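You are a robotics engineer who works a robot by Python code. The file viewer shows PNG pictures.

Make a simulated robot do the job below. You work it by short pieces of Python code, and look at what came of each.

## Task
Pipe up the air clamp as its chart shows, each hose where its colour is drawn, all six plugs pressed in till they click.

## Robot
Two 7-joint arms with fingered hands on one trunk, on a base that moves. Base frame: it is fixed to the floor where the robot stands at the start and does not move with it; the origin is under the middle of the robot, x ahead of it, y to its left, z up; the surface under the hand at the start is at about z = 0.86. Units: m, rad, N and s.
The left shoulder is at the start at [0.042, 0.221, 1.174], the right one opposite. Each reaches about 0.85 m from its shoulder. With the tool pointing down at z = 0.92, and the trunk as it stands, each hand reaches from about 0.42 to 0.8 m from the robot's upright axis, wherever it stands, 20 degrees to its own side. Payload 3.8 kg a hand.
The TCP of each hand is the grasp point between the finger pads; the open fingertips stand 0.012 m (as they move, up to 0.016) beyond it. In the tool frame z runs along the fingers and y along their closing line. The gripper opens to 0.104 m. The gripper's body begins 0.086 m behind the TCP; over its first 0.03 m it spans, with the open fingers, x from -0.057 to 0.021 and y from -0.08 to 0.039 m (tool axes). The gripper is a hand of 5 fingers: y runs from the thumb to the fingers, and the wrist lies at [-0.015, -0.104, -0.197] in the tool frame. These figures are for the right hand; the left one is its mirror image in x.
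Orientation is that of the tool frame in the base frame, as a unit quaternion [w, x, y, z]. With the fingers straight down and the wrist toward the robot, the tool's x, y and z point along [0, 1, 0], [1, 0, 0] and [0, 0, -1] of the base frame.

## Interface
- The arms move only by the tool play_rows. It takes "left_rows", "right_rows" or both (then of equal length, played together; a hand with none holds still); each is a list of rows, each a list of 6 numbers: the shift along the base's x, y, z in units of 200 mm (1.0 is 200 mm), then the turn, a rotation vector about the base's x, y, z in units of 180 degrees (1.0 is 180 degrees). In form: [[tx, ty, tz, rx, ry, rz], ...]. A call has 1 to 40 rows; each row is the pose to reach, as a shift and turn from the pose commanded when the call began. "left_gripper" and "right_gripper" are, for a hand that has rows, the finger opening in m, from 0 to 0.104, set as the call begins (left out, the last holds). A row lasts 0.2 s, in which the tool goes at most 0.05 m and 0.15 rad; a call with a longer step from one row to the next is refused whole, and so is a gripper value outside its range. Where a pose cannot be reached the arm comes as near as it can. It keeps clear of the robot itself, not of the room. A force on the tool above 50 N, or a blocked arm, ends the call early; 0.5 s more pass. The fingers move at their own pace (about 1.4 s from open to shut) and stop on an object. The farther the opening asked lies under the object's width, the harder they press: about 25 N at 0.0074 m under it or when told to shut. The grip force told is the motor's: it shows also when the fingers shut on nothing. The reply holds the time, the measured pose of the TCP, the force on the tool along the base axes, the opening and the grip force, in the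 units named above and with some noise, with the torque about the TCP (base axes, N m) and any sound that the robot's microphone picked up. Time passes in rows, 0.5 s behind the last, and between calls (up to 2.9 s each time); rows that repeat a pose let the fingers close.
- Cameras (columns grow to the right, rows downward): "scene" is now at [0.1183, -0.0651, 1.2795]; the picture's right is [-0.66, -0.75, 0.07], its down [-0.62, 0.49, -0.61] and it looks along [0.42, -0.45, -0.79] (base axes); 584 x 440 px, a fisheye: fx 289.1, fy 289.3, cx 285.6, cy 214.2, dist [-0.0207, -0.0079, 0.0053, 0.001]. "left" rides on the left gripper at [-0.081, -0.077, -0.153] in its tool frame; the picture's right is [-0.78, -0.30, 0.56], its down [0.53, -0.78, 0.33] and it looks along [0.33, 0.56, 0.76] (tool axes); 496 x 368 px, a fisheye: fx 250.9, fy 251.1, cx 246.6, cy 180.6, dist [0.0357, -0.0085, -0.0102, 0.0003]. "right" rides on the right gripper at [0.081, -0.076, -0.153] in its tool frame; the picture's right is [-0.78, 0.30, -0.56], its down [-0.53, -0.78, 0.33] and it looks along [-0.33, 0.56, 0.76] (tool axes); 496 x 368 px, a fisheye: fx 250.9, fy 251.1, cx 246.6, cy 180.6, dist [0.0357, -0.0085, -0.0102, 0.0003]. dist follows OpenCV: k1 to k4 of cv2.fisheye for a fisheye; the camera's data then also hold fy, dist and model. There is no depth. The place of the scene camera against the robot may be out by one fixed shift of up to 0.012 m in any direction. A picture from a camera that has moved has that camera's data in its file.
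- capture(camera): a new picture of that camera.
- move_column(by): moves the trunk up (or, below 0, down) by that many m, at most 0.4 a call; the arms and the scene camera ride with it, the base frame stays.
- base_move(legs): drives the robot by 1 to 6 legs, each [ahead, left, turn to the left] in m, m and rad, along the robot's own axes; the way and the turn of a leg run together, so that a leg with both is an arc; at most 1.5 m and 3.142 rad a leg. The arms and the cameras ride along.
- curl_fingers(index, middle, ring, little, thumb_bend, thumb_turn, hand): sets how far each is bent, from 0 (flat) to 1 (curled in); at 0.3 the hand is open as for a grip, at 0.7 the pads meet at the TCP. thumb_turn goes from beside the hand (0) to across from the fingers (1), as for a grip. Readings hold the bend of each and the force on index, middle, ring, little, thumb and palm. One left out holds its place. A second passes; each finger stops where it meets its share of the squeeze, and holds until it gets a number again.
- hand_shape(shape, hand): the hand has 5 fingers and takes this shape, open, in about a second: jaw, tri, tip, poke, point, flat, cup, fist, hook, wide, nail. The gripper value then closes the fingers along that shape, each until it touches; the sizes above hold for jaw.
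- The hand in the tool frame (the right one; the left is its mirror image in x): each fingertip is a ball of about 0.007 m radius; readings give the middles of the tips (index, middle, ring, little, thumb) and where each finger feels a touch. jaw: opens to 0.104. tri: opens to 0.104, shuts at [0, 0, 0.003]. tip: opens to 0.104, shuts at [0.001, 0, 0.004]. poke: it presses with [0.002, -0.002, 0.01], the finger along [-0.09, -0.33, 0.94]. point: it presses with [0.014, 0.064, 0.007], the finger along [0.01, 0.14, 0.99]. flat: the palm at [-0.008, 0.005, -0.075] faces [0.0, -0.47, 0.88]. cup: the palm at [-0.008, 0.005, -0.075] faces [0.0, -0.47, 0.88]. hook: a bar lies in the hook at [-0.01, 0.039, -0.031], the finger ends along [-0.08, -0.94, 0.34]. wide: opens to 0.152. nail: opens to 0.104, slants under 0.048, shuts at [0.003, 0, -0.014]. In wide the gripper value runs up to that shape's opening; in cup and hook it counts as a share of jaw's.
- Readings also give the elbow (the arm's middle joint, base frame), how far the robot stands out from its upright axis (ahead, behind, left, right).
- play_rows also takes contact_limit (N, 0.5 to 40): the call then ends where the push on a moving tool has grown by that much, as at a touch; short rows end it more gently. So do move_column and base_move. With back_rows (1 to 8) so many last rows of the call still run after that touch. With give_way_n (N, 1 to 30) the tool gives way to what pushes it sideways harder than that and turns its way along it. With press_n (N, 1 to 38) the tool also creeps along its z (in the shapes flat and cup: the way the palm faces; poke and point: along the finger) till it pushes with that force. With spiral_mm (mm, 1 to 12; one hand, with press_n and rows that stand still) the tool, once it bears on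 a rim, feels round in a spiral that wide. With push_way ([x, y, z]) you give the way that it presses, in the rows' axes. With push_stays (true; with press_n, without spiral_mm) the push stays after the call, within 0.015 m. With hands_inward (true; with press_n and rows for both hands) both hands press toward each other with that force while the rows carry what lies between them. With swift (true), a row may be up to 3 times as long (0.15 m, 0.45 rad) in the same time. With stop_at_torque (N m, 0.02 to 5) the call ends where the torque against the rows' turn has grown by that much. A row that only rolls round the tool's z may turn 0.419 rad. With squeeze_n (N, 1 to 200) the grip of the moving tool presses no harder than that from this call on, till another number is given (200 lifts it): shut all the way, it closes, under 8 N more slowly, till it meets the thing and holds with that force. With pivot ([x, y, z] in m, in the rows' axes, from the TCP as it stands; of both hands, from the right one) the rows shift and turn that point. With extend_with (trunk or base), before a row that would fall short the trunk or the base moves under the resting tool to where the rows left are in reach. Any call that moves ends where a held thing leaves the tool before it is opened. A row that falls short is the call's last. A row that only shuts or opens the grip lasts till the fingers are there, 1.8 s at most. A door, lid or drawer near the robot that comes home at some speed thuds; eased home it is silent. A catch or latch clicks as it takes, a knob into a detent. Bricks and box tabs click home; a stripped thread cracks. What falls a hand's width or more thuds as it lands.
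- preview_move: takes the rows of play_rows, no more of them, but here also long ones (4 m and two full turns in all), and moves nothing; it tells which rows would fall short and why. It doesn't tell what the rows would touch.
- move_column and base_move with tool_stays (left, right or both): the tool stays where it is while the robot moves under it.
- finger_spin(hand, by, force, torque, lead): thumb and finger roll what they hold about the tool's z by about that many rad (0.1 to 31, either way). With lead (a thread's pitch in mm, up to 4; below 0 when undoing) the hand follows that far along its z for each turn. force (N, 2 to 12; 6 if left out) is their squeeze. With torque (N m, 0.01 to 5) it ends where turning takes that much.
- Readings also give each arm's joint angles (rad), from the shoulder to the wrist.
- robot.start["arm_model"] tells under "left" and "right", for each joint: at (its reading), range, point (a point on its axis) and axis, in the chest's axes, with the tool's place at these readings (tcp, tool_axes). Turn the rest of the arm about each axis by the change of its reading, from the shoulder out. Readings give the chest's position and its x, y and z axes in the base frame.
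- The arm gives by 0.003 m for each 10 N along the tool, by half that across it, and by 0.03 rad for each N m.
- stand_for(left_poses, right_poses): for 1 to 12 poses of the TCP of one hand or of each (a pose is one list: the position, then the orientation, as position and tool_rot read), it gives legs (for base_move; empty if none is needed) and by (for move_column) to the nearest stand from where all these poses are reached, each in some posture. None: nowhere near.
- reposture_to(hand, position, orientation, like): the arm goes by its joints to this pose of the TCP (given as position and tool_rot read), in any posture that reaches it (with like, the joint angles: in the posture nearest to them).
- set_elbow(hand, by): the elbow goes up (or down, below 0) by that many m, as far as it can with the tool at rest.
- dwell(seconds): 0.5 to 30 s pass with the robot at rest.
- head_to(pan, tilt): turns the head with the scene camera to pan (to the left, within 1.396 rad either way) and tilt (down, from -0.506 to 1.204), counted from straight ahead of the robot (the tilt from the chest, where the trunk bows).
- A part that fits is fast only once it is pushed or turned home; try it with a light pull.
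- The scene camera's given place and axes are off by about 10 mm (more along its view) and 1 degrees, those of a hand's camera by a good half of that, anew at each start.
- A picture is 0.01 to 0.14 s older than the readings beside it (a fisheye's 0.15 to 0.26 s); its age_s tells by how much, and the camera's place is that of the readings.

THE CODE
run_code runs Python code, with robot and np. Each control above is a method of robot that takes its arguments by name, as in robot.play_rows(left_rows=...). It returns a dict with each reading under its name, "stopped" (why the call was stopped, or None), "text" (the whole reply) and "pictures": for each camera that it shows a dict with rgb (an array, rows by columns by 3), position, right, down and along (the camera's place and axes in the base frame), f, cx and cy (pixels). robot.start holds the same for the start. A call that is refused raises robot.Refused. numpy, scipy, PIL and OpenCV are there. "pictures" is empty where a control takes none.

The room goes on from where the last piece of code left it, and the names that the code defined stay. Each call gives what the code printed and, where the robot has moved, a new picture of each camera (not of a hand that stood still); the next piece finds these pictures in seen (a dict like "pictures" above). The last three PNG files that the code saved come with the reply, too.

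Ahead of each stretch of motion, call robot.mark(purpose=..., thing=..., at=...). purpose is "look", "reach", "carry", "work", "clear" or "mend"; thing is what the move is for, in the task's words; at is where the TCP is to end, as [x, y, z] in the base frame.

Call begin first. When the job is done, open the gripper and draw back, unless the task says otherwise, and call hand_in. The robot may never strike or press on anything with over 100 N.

Request:
begin()

```text
The code runs in /workdir/runs/start0.
clock: 0.0
left_position: [0.4973, -0.0217, 1.1357]
left_tool_rot: [0.0, 0.707, 0.707, 0.0]
left_contact_force: [0.2, -0.4, 0.1]
left_torque: [0.04, -0.01, 0.02]
left_opening: 0.1036
left_grasp_force: 0.1
left_shape: jaw
left_bend: [0.3, 0.3, 0.3, 0.3, 0.3, 0.97]
left_finger forces: [0.0, 0.0, 0.0, 0.0, 0.0, 0.0]
left_fingertips: [[-0.0055, 0.0576, 0.002], [0.0109, 0.0591, 0.0041], [0.0282, 0.0596, 0.0], [0.043, 0.0575, -0.019], [0.0001, -0.0588, 0.0021]]
left_joint angles: [1.501, 0.185, -0.906, 1.737, 0.747, -2.011, 1.068]
left_elbow: [0.3313, 0.2533, 1.1391]
right_position: [0.2998, -0.4144, 1.2341]
right_tool_rot: [0.0, 0.707, 0.707, 0.001]
right_contact_force: [-0.4, 0.4, 0.0]
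right_torque: [0.02, 0.0, -0.03]
right_opening: 0.1036
right_grasp_force: 0.1
right_shape: jaw
right_bend: [0.3, 0.3, 0.3, 0.3, 0.3, 0.97]
right_finger forces: [0.1, 0.1, 0.1, 0.0, 0.0, 0.1]
right_fingertips: [[0.0058, 0.0583, 0.003], [-0.0107, 0.0588, 0.004], [-0.0275, 0.0585, 0.0002], [-0.0425, 0.0565, -0.0189], [-0.0005, -0.0586, 0.002]]
right_joint angles: [0.045, 1.396, 1.15, 2.079, 1.667, -2.011, 0.386]
right_elbow: [0.0514, -0.5122, 1.147]
trunk travel left (down, up): [-0.25, 0.206]
robot x, y, heading: [0.0037, -0.0004, -0.002]
stands out: [0.573, 0.323, 0.319, 0.577]
chest position: [0.0035, -0.0005, 1.1777]
chest axes: [[0.9936, 0.0, -0.113], [0.0, 1.0, 0.0001], [0.113, -0.0001, 0.9936]]
head pan, tilt: [-0.726, 0.826]
at 0 s; pictures: scene, right, left
```

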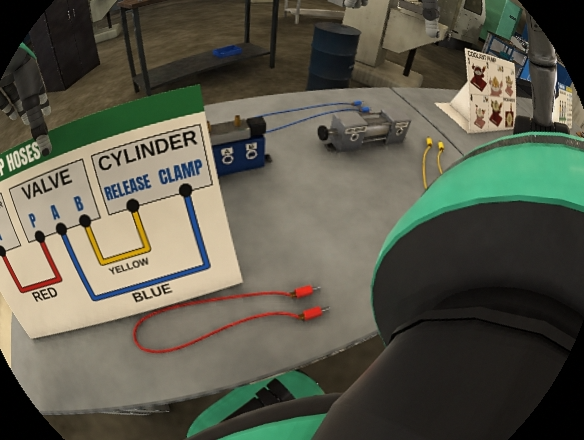

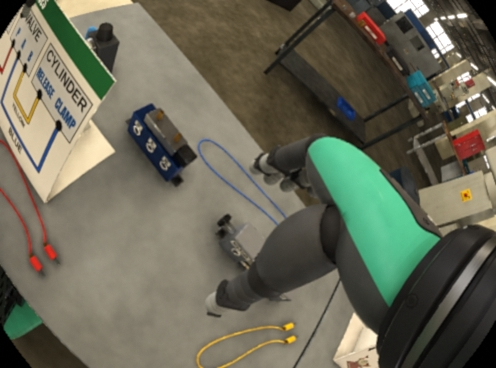

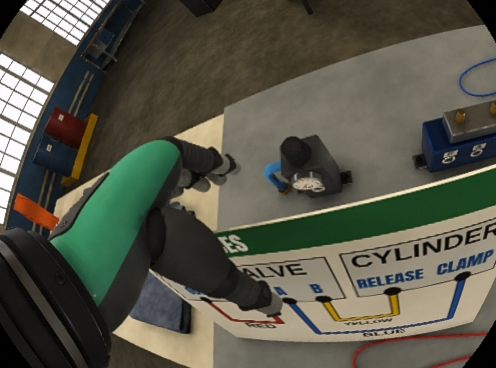

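```python
import cv2, json
from PIL import Image
from scipy.spatial.transform import Rotation as Rot
np.set_printoptions(precision=4, suppress=True, linewidth=160)
S=robot.start
print([k for k in S.keys()])
for c,p in S['pictures'].items():
    print(c,{k:v for k,v in p.items() if k!='rgb'})
print(json.dumps(S['arm_model'],default=str))
def save(p,name,scale=3,box=None):
    im=p['rgb'] if isinstance(p,dict) else p
    im=np.asarray(im).astype(np.uint8)
    if box: im=im[box[1]:box[3],box[0]:box[2]]
    im=cv2.resize(im,None,fx=scale,fy=scale,interpolation=cv2.INTER_CUBIC)
    Image.fromarray(im).save(name)
P0=S['pictures']
save(P0['scene'],'s.png',2.5);save(P0['right'],'r.png',3);save(P0['left'],'l.png',3)
```

```text
['stopped', 'text', 'clock', 'left_position', 'left_tool_rot', 'left_contact_force', 'left_torque', 'left_opening', 'left_grasp_force', 'left_shape', 'left_bend', 'left_finger forces', 'left_fingertips', 'left_joint angles', 'left_elbow', 'right_position', 'right_tool_rot', 'right_contact_force', 'right_torque', 'right_opening', 'right_grasp_force', 'right_shape', 'right_bend', 'right_finger forces', 'right_fingertips', 'right_joint angles', 'right_elbow', 'trunk travel left (down, up)', 'robot x, y, heading', 'stands out', 'chest position', 'chest axes', 'head pan, tilt', 'pictures', 'arm_model']
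scene {'position': array([ 0.1183, -0.0651,  1.2795]), 'right': array([-0.6595, -0.7479,  0.0749]), 'down': array([-0.6226,  0.4877, -0.612 ]), 'along': array([ 0.4212, -0.4503, -0.7873]), 'f': 289.1, 'cx': 285.6, 'cy': 214.2, 'fy': 289.3, 'dist': array([-0.0207, -0.0079,  0.0053,  0.001 ]), 'model': 'fisheye', 'age_s': 0.233}
right {'position': array([ 0.2233, -0.3328,  1.3879]), 'right': array([ 0.2956, -0.7762,  0.5569]), 'down': array([-0.7769, -0.5346, -0.3327]), 'along': array([ 0.556 , -0.3344, -0.7611]), 'f': 250.9, 'cx': 246.6, 'cy': 180.6, 'fy': 251.1, 'dist': array([ 0.0357, -0.0085, -0.0102,  0.0003]), 'model': 'fisheye', 'age_s': 0.232}
left {'position': array([ 0.4196, -0.1045,  1.288 ]), 'right': array([-0.2968, -0.7763, -0.5562]), 'down': array([-0.7769,  0.5349, -0.332 ]), 'along': array([ 0.5553,  0.3335, -0.7618]), 'f': 250.9, 'cx': 246.6, 'cy': 180.6, 'fy': 251.1, 'dist': array([ 0.0357, -0.0085, -0.0102,  0.0003]), 'model': 'fisheye', 'age_s': 0.183}
{"left": {"at": [1.50081, 0.185, -0.90583, 1.73608, 0.74735, -2.0101, 1.06884], "range": [[-1.15192, 2.96706], [-0.40143, 2.56563], [-2.56563, 2.56563], [0.03491, 2.51327], [-2.86234, 2.86234], [-2.00713, 2.00713], [-3.00197, 3.00197]], "point": [[0.0397, 0.1522, 0.0002], [0.0397, 0.2212, 0.0002], [0.1256, 0.2374, -0.0058], [0.3316, 0.2521, -0.0019], [0.3636, 0.1704, 0.0629], [0.3688, -0.0065, 0.1987], [0.4067, -0.0065, 0.1588]], "axis": [[0.0, -1.0, 0.0001], [0.0697, 0.0001, 0.9976], [-0.9805, -0.1839, 0.0685], [0.0584, -0.6066, -0.7929], [-0.0234, 0.7932, -0.6086], [-0.6356, -0.4817, -0.6034], [-0.6885, 0.0, 0.7253]], "slides": [false, false, false, false, false, false, false], "tcp": [0.495, -0.0215, 0.0145], "tool_axes": [[-0.0004, 1.0, -0.0003], [0.9936, 0.0005, 0.1134], [0.1134, -0.0003, -0.9936]]},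 "right": {"at": [0.04573, 1.39539, 1.15052, 2.07904, 1.66592, -2.0101, 0.38519], "range": [[-1.15192, 2.96706], [-0.40143, 2.56563], [-2.56563, 2.56563], [0.03491, 2.51327], [-2.86234, 2.86234], [-2.00713, 2.00713], [-3.00197, 3.00197]], "point": [[0.0397, -0.1519, 0.0003], [0.0397, -0.221, 0.0003], [0.0404, -0.3072, -0.015], [0.0529, -0.5132, -0.0235], [0.0916, -0.5052, 0.0782], [0.1621, -0.4294, 0.2757], [0.1999, -0.4294, 0.2358]], "axis": [[0.0, -1.0, 0.0001], [-0.9989, 0.0, -0.046], [0.008, -0.9847, -0.1742], [-0.9305, -0.0711, 0.3594], [0.3161, 0.3402, 0.8856], [0.2729, -0.9266, 0.2586], [0.688, 0.0001, -0.7257]], "slides": [false, false, false, false, false, false, false], "tcp": [0.2881, -0.4144, 0.0915], "tool_axes": [[-0.0002, 1.0, -0.0001], [0.9936, 0.0002, 0.1127], [0.1127, 0.0, -0.9936]]}}
at 0 s; pictures: s.png, r.png, l.png
```

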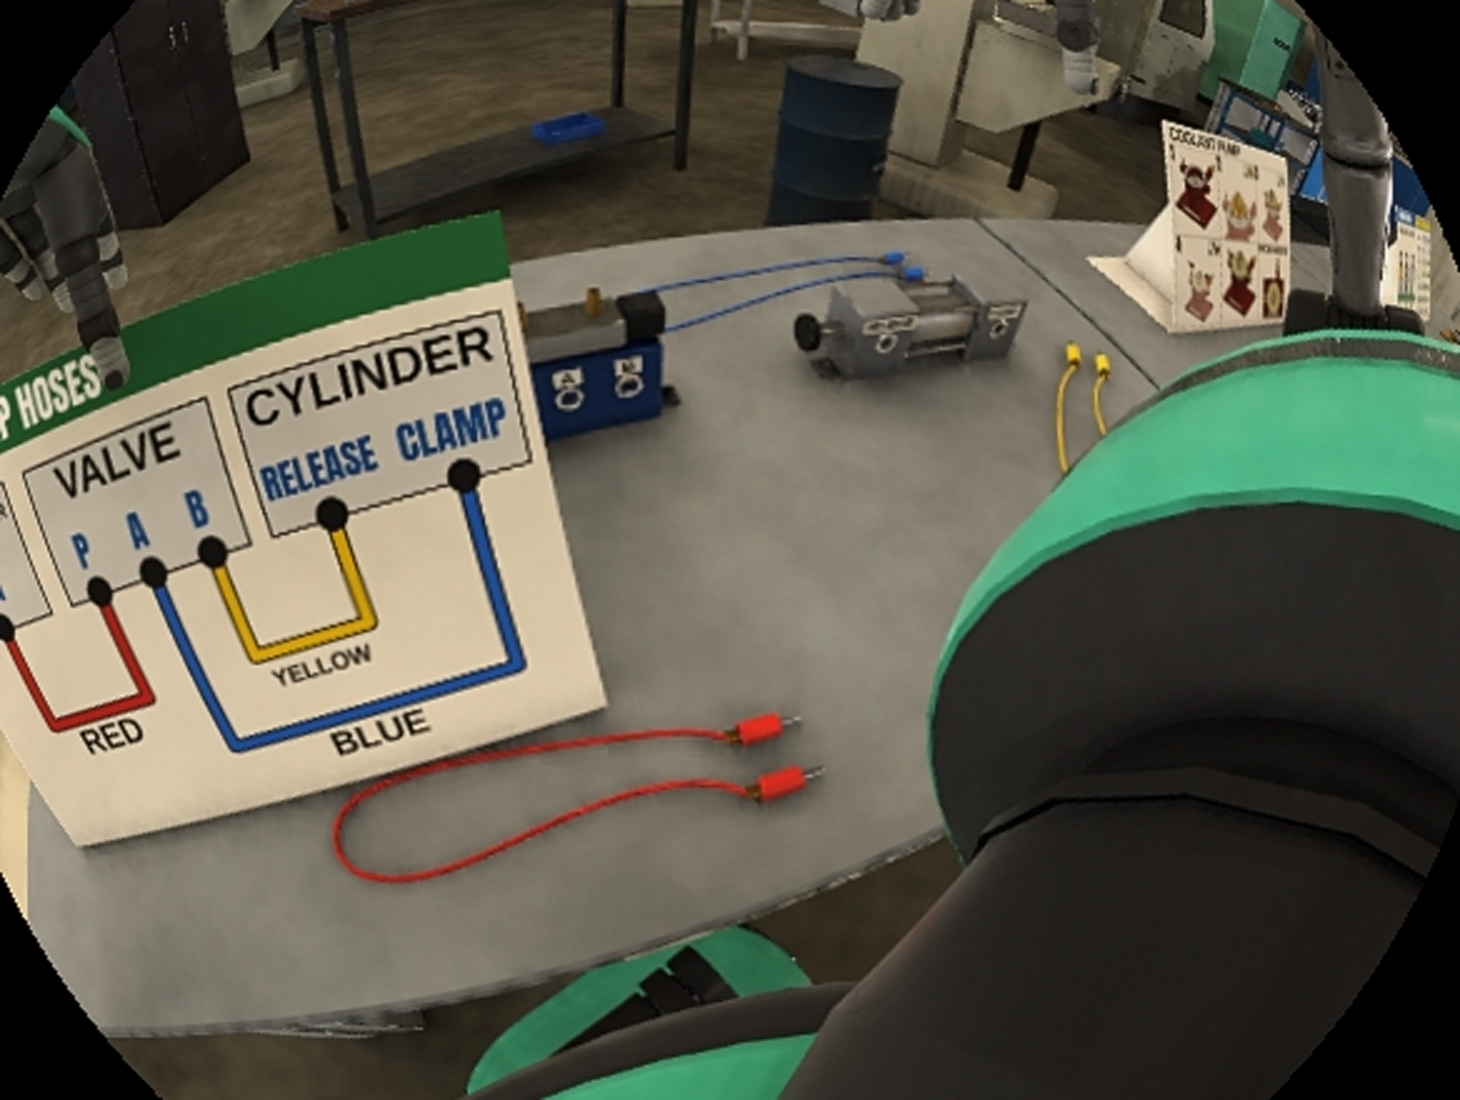

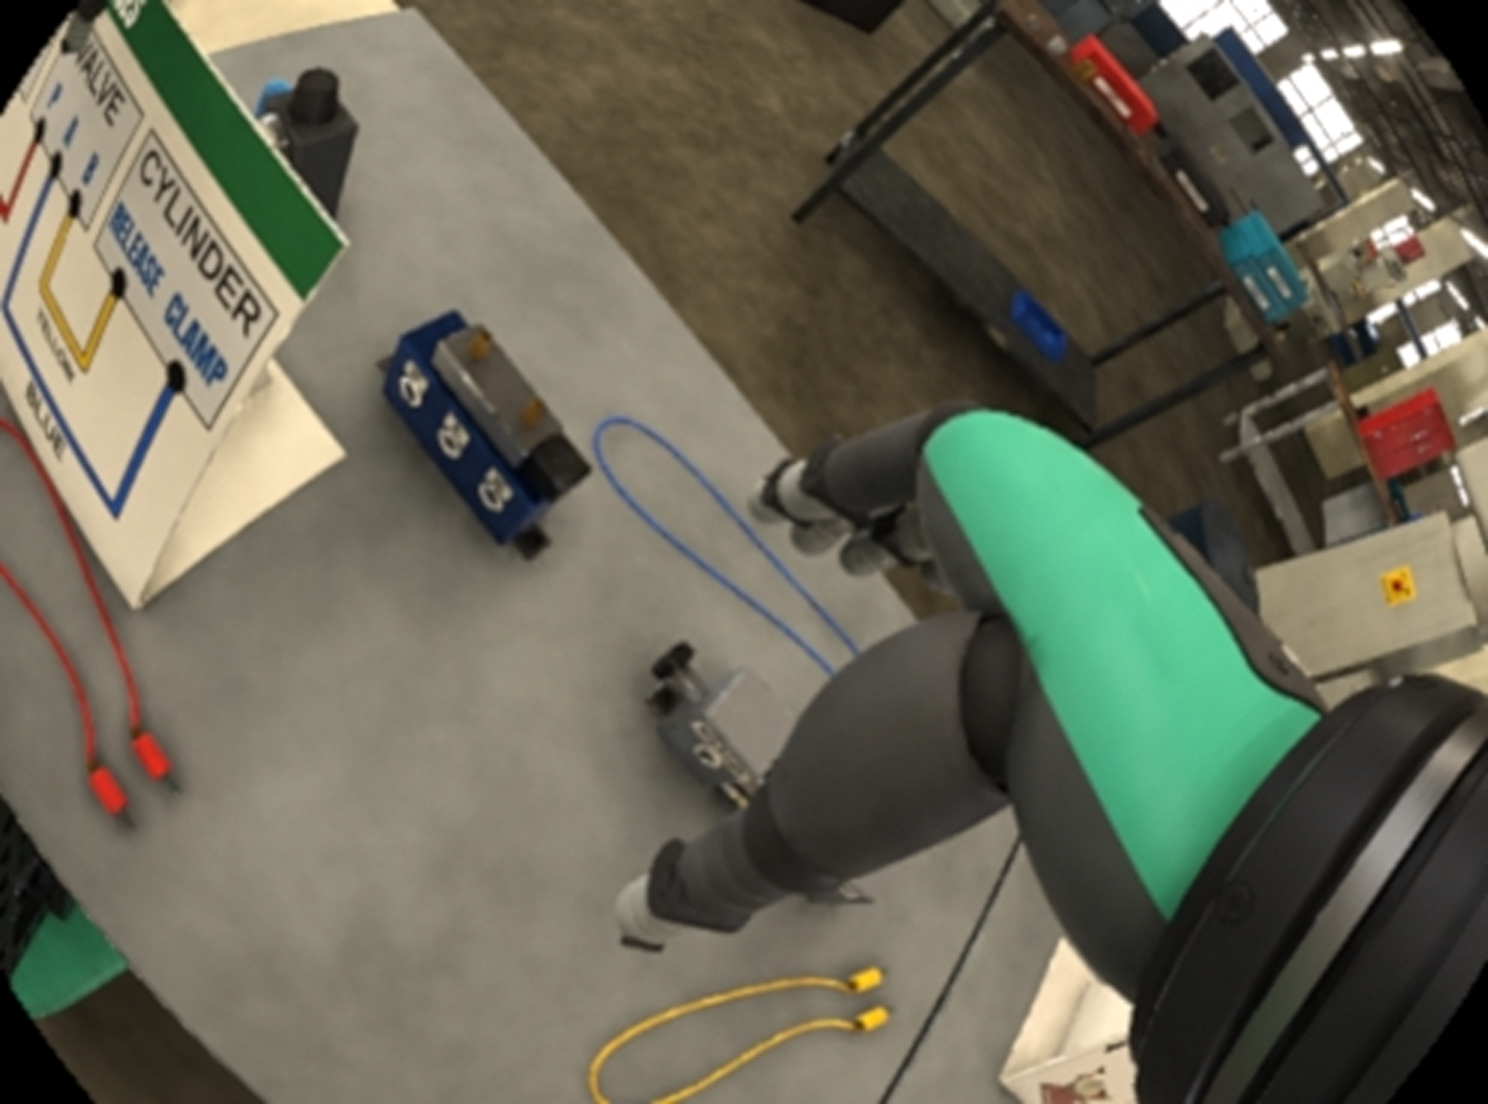

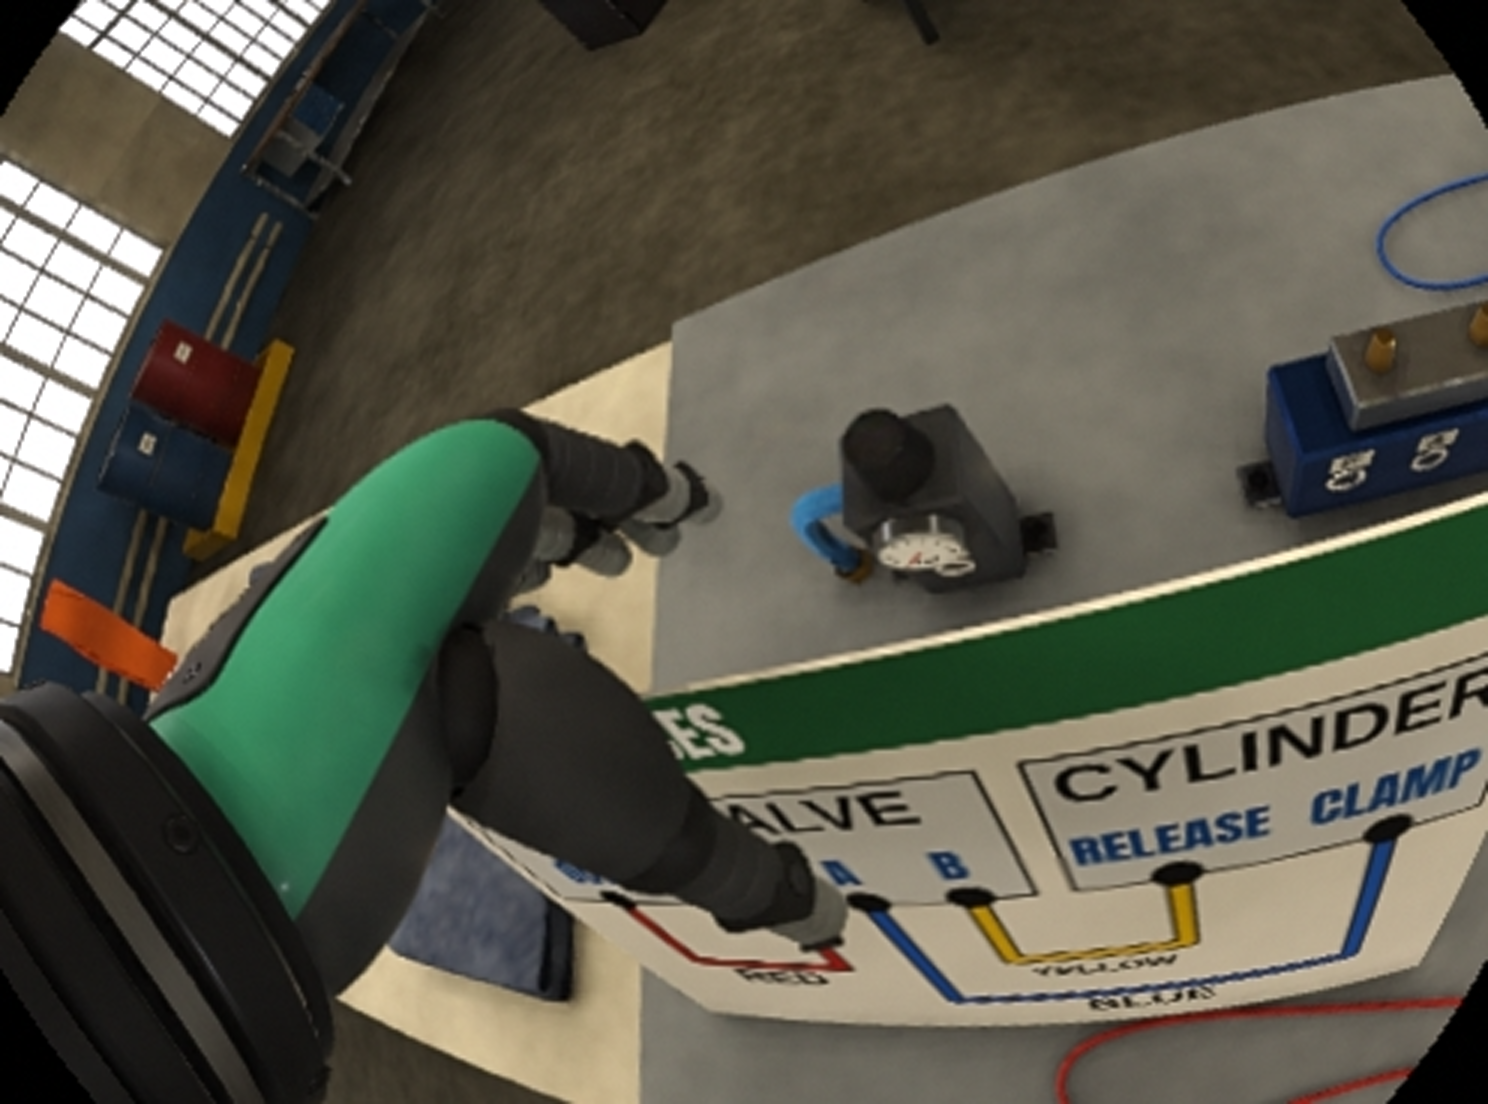

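```python
def camR(p): return np.array([p['right'],p['down'],p['along']],float).T
def proj(p,X):
    X=np.asarray(X,float); sh=X.shape[:-1]; X=X.reshape(-1,3)
    c=(X-np.array(p['position']))@camR(p)
    r=np.hypot(c[:,0],c[:,1])+1e-12; th=np.arctan2(r,c[:,2]); k=p['dist']
    td=th*(1+k[0]*th**2+k[1]*th**4+k[2]*th**6+k[3]*th**8)
    td=np.where(th>1.45,9,td)
    return np.stack([p['f']*td*c[:,0]/r+p['cx'],p['fy']*td*c[:,1]/r+p['cy']],-1).reshape(sh+(2,))
def ray(p,u,v):
    x=(u-p['cx'])/p['f'];y=(v-p['cy'])/p['fy'];td=np.hypot(x,y)+1e-12;th=td;k=p['dist']
    for _ in range(20):
        f=th*(1+k[0]*th**2+k[1]*th**4+k[2]*th**6+k[3]*th**8)-td
        th-=f/(1+3*k[0]*th**2+5*k[1]*th**4+7*k[2]*th**6+9*k[3]*th**8)
    d=camR(p)@np.array([np.sin(th)*x/td,np.sin(th)*y/td,np.cos(th)])
    return d/np.linalg.norm(d)
def onz(p,u,v,z=0.86):
    d=ray(p,u,v);o=np.array(p['position']);return o+d*(z-o[2])/d[2]
def tri(obs):
    A=np.zeros((3,3));b=np.zeros(3);L=[]
    for p,u,v in obs:
        d=ray(p,u,v);M=np.eye(3)-np.outer(d,d);A+=M;b+=M@np.array(p['position']);L.append((M,np.array(p['position'])))
    X=np.linalg.solve(A,b)
    return X,[round(float(np.linalg.norm(M@(X-o))),4) for M,o in L]
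def topview(p,z=0.86,xr=(-0.1,1.0),yr=(-1.1,0.4),res=0.001,grid=0.1):
    xs=np.arange(xr[1],xr[0],-res);ys=np.arange(yr[1],yr[0],-res)
    Y,X=np.meshgrid(ys,xs);uv=proj(p,np.stack([X,Y,np.full_like(X,z)],-1)).astype(np.float32)
    im=cv2.remap(np.asarray(p['rgb']).astype(np.uint8),uv[...,0],uv[...,1],cv2.INTER_CUBIC)
    for x in np.arange(np.ceil(xr[0]/grid)*grid,xr[1],grid):
        r=int(round((xr[1]-x)/res));im[max(r,0):r+1,::3]=(255,255,255);cv2.putText(im,'%.2f'%x,(2,r-2),0,0.45,(255,255,0),1)
    for y in np.arange(np.ceil(yr[0]/grid)*grid,yr[1],grid):
        c=int(round((yr[1]-y)/res));im[::3,max(c,0):c+1]=(255,255,255);cv2.putText(im,'%.2f'%y,(c+2,12),0,0.45,(255,255,0),1)
    return im
for c in ['scene','right','left']:
    Image.fromarray(topview(P0[c])).save('t_%s.png'%c)
```

```text
at 0 s; pictures: t_scene.png, t_right.png, t_left.png
```

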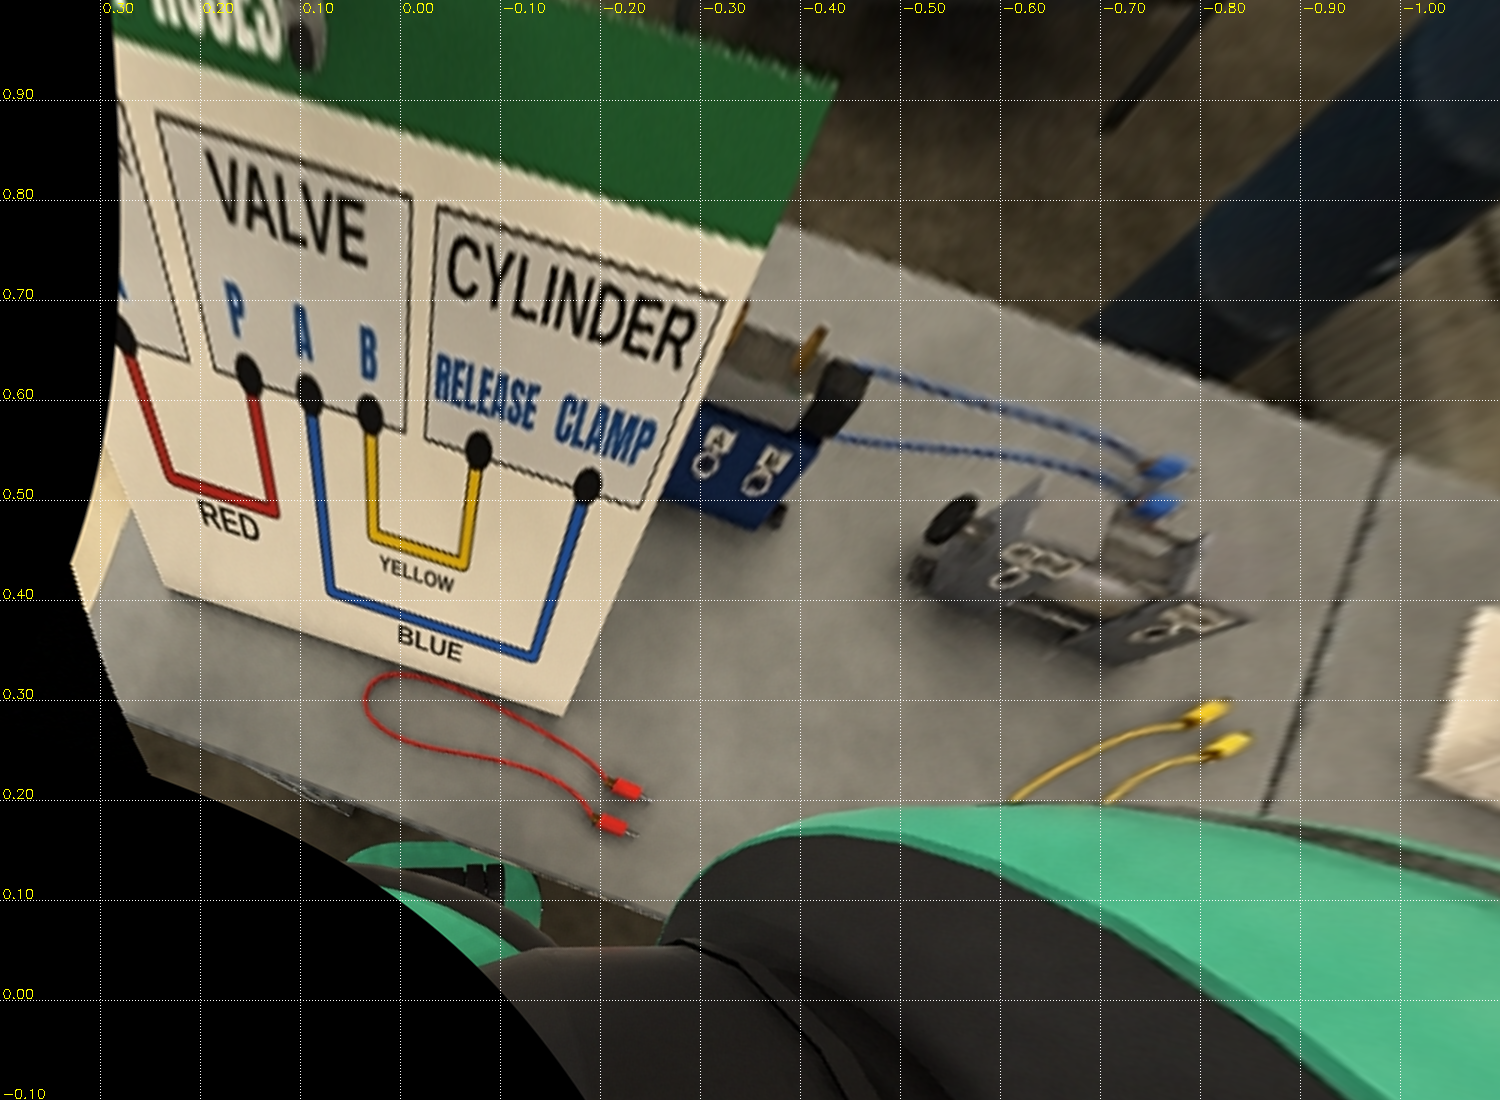

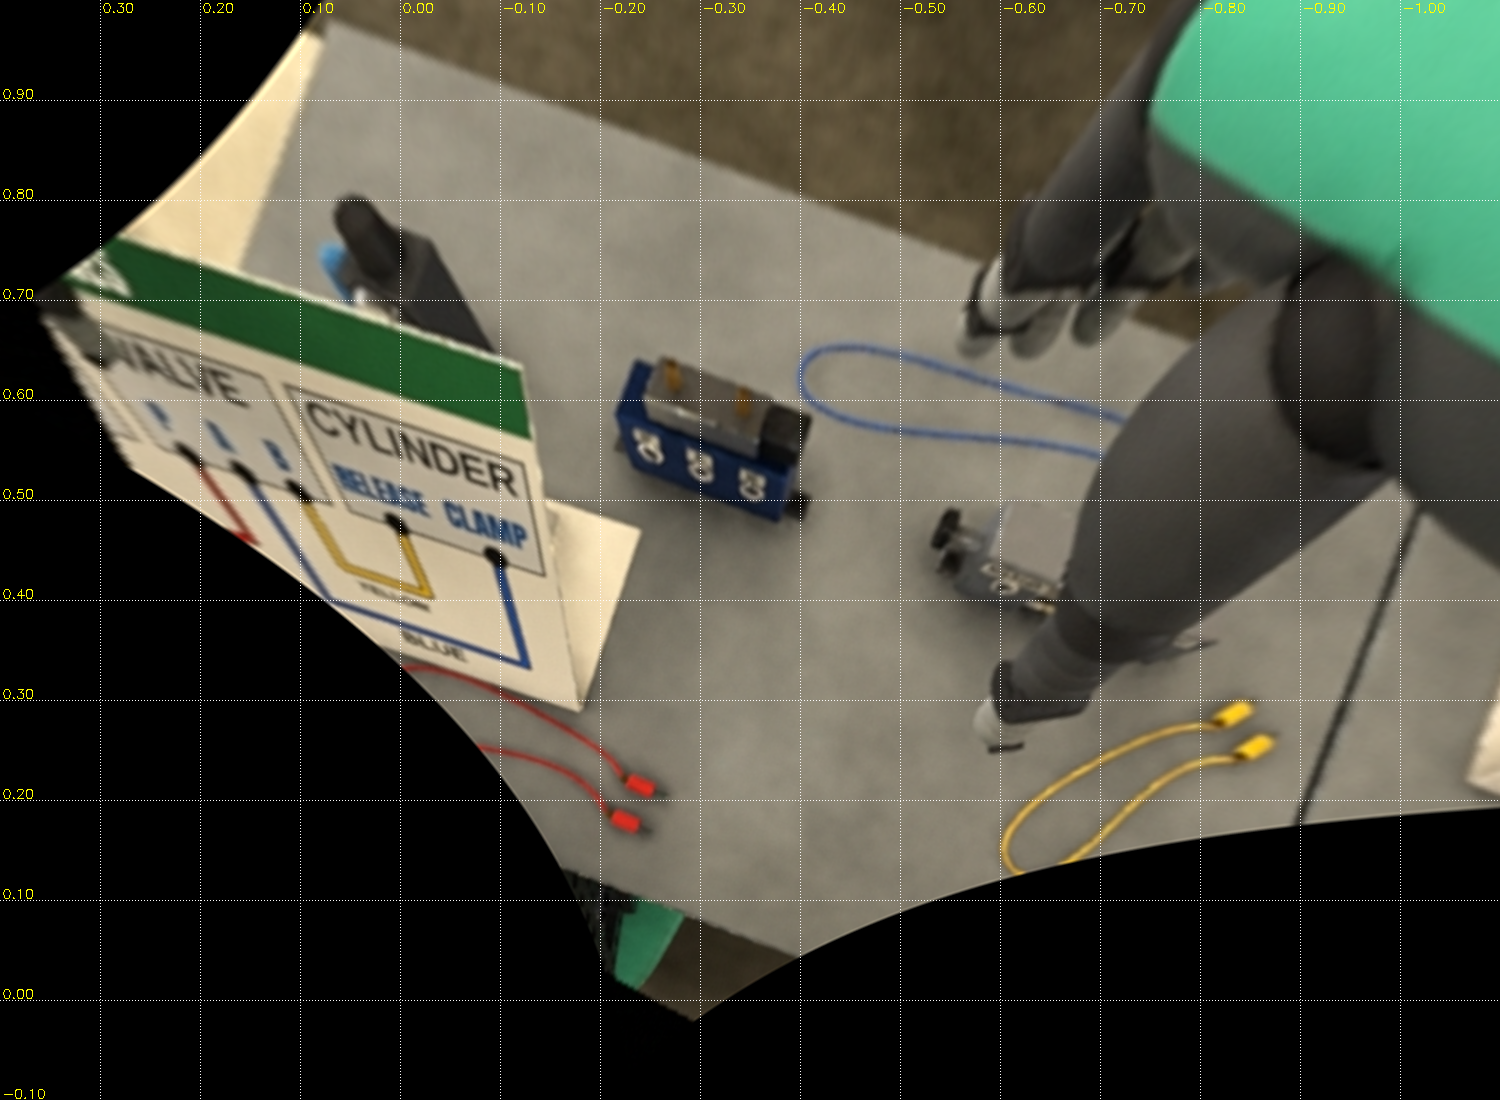

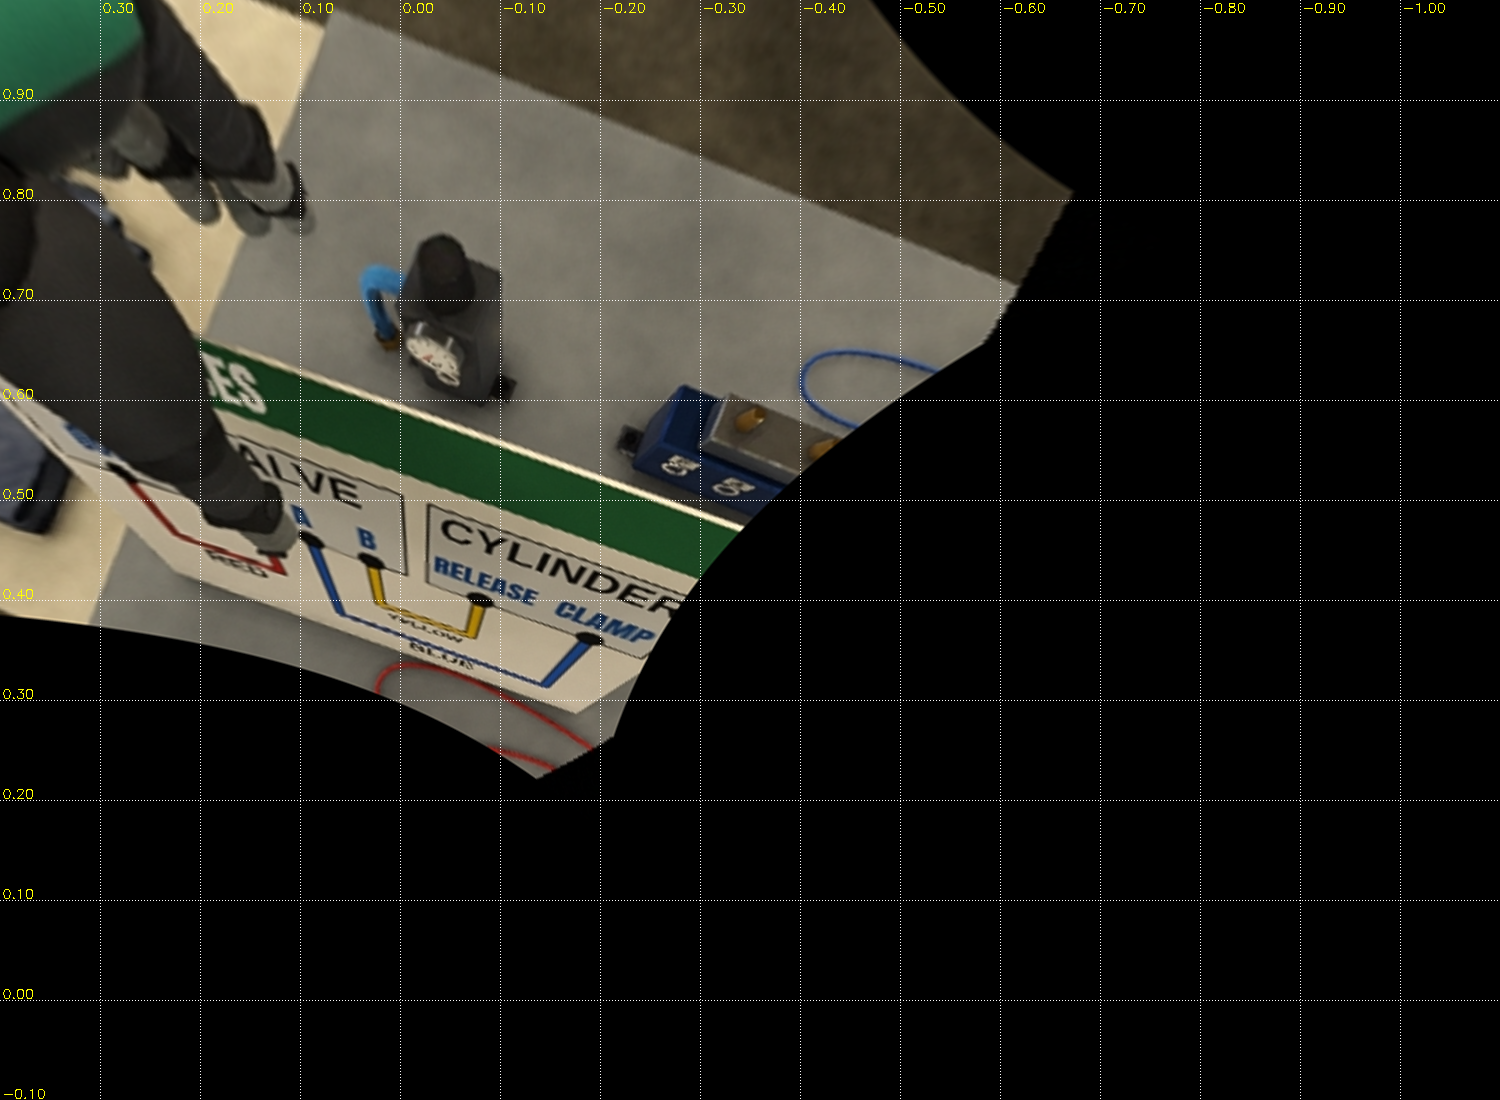

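```python
LOG=[]   # all pictures kept
def keep(tag,pics,st=None):
    for c,p in pics.items():
        q=dict(p);q['tag']=tag;q['cam']=c;q['st']=st;LOG.append(q)
keep('start',P0,S)
# extra stills at the start pose (noise averaging)
def capn(cam,n=4):
    ims=[];
    for i in range(n):
        r=robot.capture(camera=cam);p=r['pictures'][cam];ims.append(np.asarray(p['rgb'],float))
    q=dict(p);q['rgb']=np.clip(np.mean(ims,0),0,255).astype(np.uint8);q['st']={k:v for k,v in r.items() if k not in('pictures','text')};q['cam']=cam
    return q
A0={c:capn(c) for c in ['scene','right','left']}
print(A0['scene']['st'].keys())
robot.mark(purpose='look',thing='chart',at=list(S['right_position']))
r=robot.head_to(pan=0.05,tilt=0.70)
print(r['text'])
H1=capn('scene')
save(H1,'s.png',2.5)
```

```text
dict_keys(['stopped', 'taken'])
clock: 1.5
left_position: [0.4973, -0.0217, 1.1357]
left_tool_rot: [0.0, 0.707, 0.707, 0.0]
left_contact_force: [-0.2, 0.0, -0.8]
left_torque: [-0.02, -0.02, -0.01]
left_opening: 0.1036
left_grasp_force: 0.0
left_shape: jaw
left_bend: [0.3, 0.3, 0.3, 0.3, 0.3, 0.97]
left_finger forces: [0.0, 0.0, 0.0, 0.0, 0.0, 0.1]
left_fingertips: [[-0.0055, 0.0576, 0.002], [0.0109, 0.0591, 0.0041], [0.0282, 0.0596, 0.0], [0.043, 0.0575, -0.019], [0.0001, -0.0588, 0.0021]]
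left_joint angles: [1.501, 0.185, -0.906, 1.737, 0.747, -2.011, 1.068]
left_elbow: [0.3313, 0.2533, 1.1391]
right_position: [0.2998, -0.4145, 1.2341]
right_tool_rot: [0.0, 0.707, 0.707, 0.001]
right_contact_force: [-0.3, -0.3, -0.1]
right_torque: [0.0, 0.01, 0.0]
right_opening: 0.1036
right_grasp_force: 0.1
right_shape: jaw
right_bend: [0.3, 0.3, 0.3, 0.3, 0.3, 0.97]
right_finger forces: [0.0, 0.0, 0.0, 0.1, 0.0, 0.1]
right_fingertips: [[0.0058, 0.0583, 0.003], [-0.0107, 0.0588, 0.004], [-0.0275, 0.0585, 0.0002], [-0.0425, 0.0565, -0.0189], [-0.0005, -0.0586, 0.002]]
right_joint angles: [0.045, 1.396, 1.15, 2.079, 1.667, -2.011, 0.386]
right_elbow: [0.0514, -0.5122, 1.147]
trunk travel left (down, up): [-0.25, 0.206]
robot x, y, heading: [0.0037, -0.0004, -0.002]
stands out: [0.573, 0.323, 0.319, 0.577]
chest position: [0.0035, -0.0005, 1.1777]
chest axes: [[0.9936, 0.0, -0.1129], [0.0, 1.0, 0.0001], [0.1129, -0.0001, 0.9936]]
head pan, tilt: [0.052, 0.702]
at 2 s; pictures: scene, s.png
```

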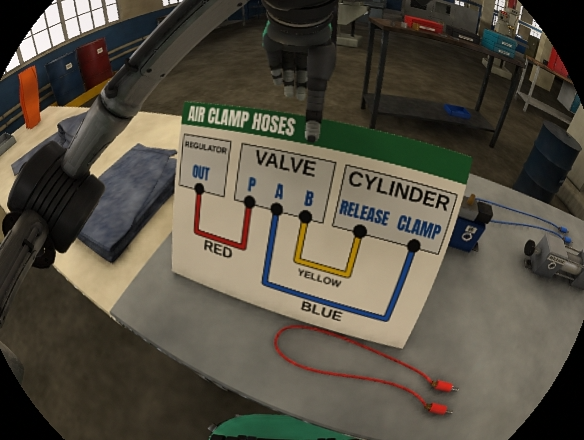

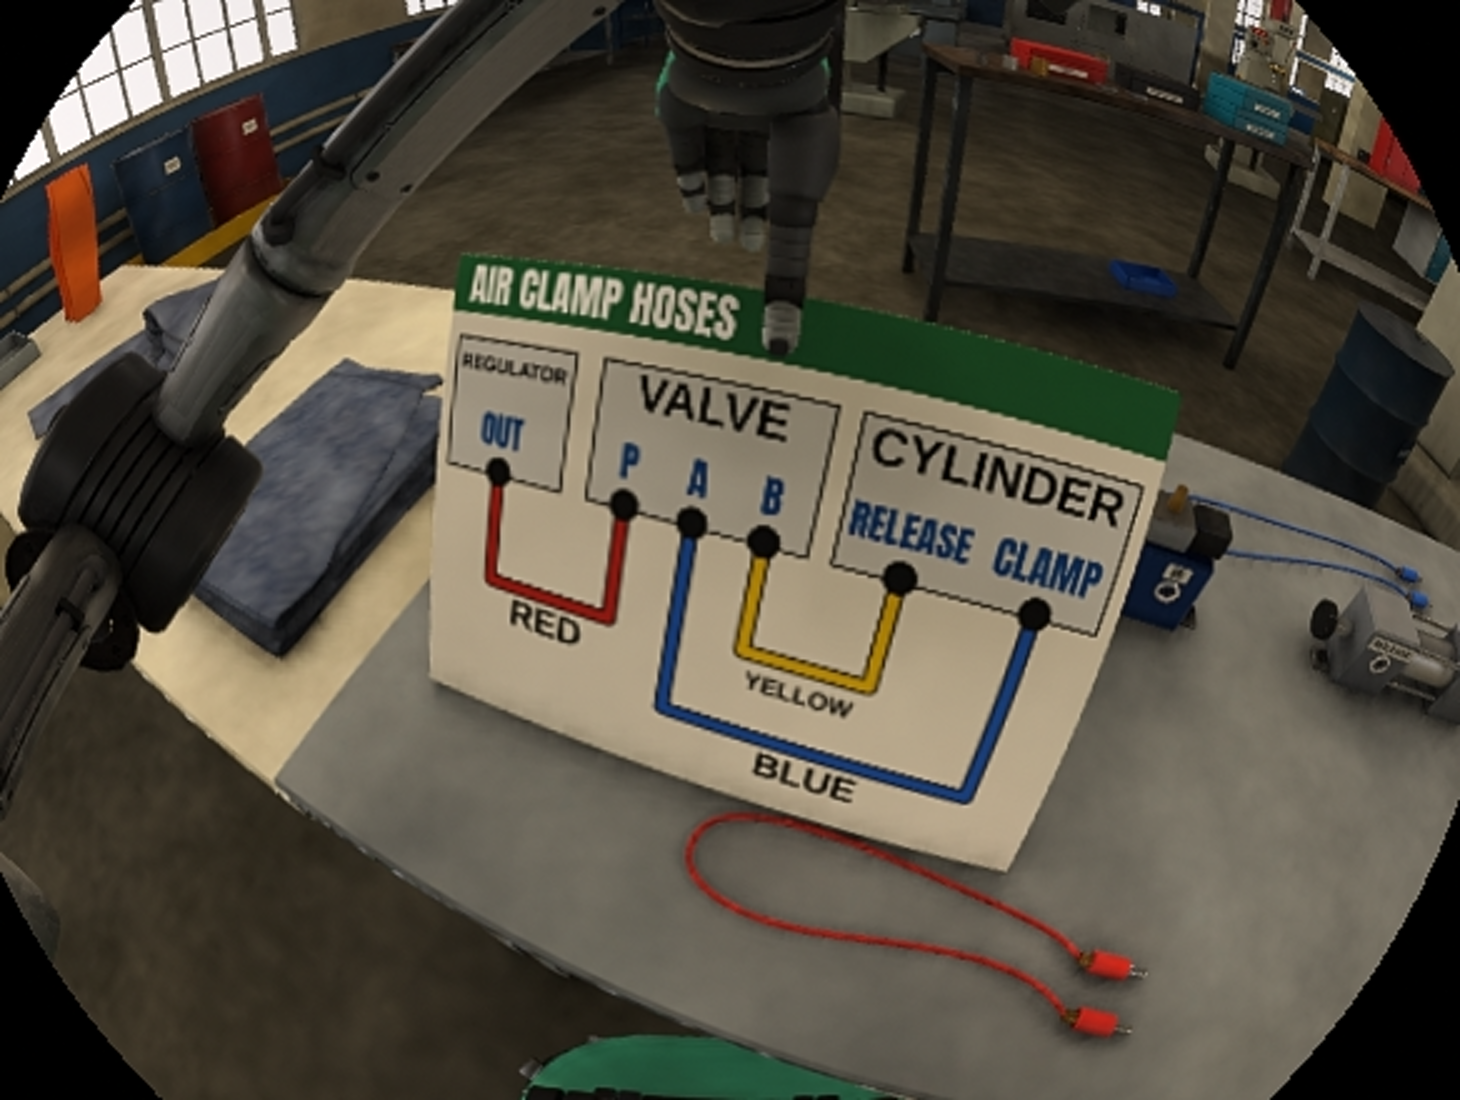

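```python
def crop(p,cx,cy,w=40,h=None,scale=8,marks=None,tick=10,gain=1.0):
    h=h or w
    im=np.asarray(p['rgb']).astype(np.float32)
    x0=int(round(cx-w));y0=int(round(cy-h))
    M=np.array([[scale,0,-x0*scale],[0,scale,-y0*scale]],float)
    out=cv2.warpAffine(im,M,(int(2*w*scale),int(2*h*scale)),flags=cv2.INTER_CUBIC)
    out=np.clip(out*gain,0,255).astype(np.uint8)
    for x in range(int(np.ceil(x0/tick))*tick,x0+2*w,tick):
        X=int((x-x0)*scale);cv2.line(out,(X,0),(X,8),(255,255,0),1);cv2.putText(out,str(x),(X+2,20),0,0.4,(255,255,0),1)
        for y in range(int(np.ceil(y0/tick))*tick,y0+2*h,tick):
            Y=int((y-y0)*scale);out[Y:Y+2,X:X+2]=(255,255,0)
    for y in range(int(np.ceil(y0/tick))*tick,y0+2*h,tick):
        Y=int((y-y0)*scale);cv2.line(out,(0,Y),(8,Y),(255,255,0),1);cv2.putText(out,str(y),(10,Y+4),0,0.4,(255,255,0),1)
    if marks is not None:
        for m in marks:
            col=tuple(m[2]) if len(m)>2 else (0,255,0)
            cv2.drawMarker(out,(int(round((m[0]-x0)*scale)),int(round((m[1]-y0)*scale))),col,cv2.MARKER_CROSS,7,1)
    return out
def sheet(ims,name,cols=2):
    H=max(i.shape[0] for i in ims);W=max(i.shape[1] for i in ims);rows=(len(ims)+cols-1)//cols
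    o=np.zeros((H*rows,W*cols,3),np.uint8)
    for k,i in enumerate(ims): o[(k//cols)*H:(k//cols)*H+i.shape[0],(k%cols)*W:(k%cols)*W+i.shape[1]]=i
    Image.fromarray(o).save(name)
sheet([crop(A0['scene'],240,145,45,35),crop(A0['scene'],365,130,50,35),crop(A0['right'],160,145,45,45),crop(A0['left'],310,170,50,45)],'a.png')
sheet([crop(A0['scene'],310,302,30,22,12),crop(H1,440,398,30,22,12),crop(A0['right'],45,260,30,22,12),crop(A0['left'],465,145,30,35,10)],'b.png')
sheet([crop(A0['scene'],360,107,20,15,16),crop(A0['scene'],435,146,20,15,16),crop(A0['right'],288,333,20,15,16),crop(A0['right'],240,245,35,35,8)],'c.png')
```

```text
at 2 s; pictures: a.png, b.png, c.png
```

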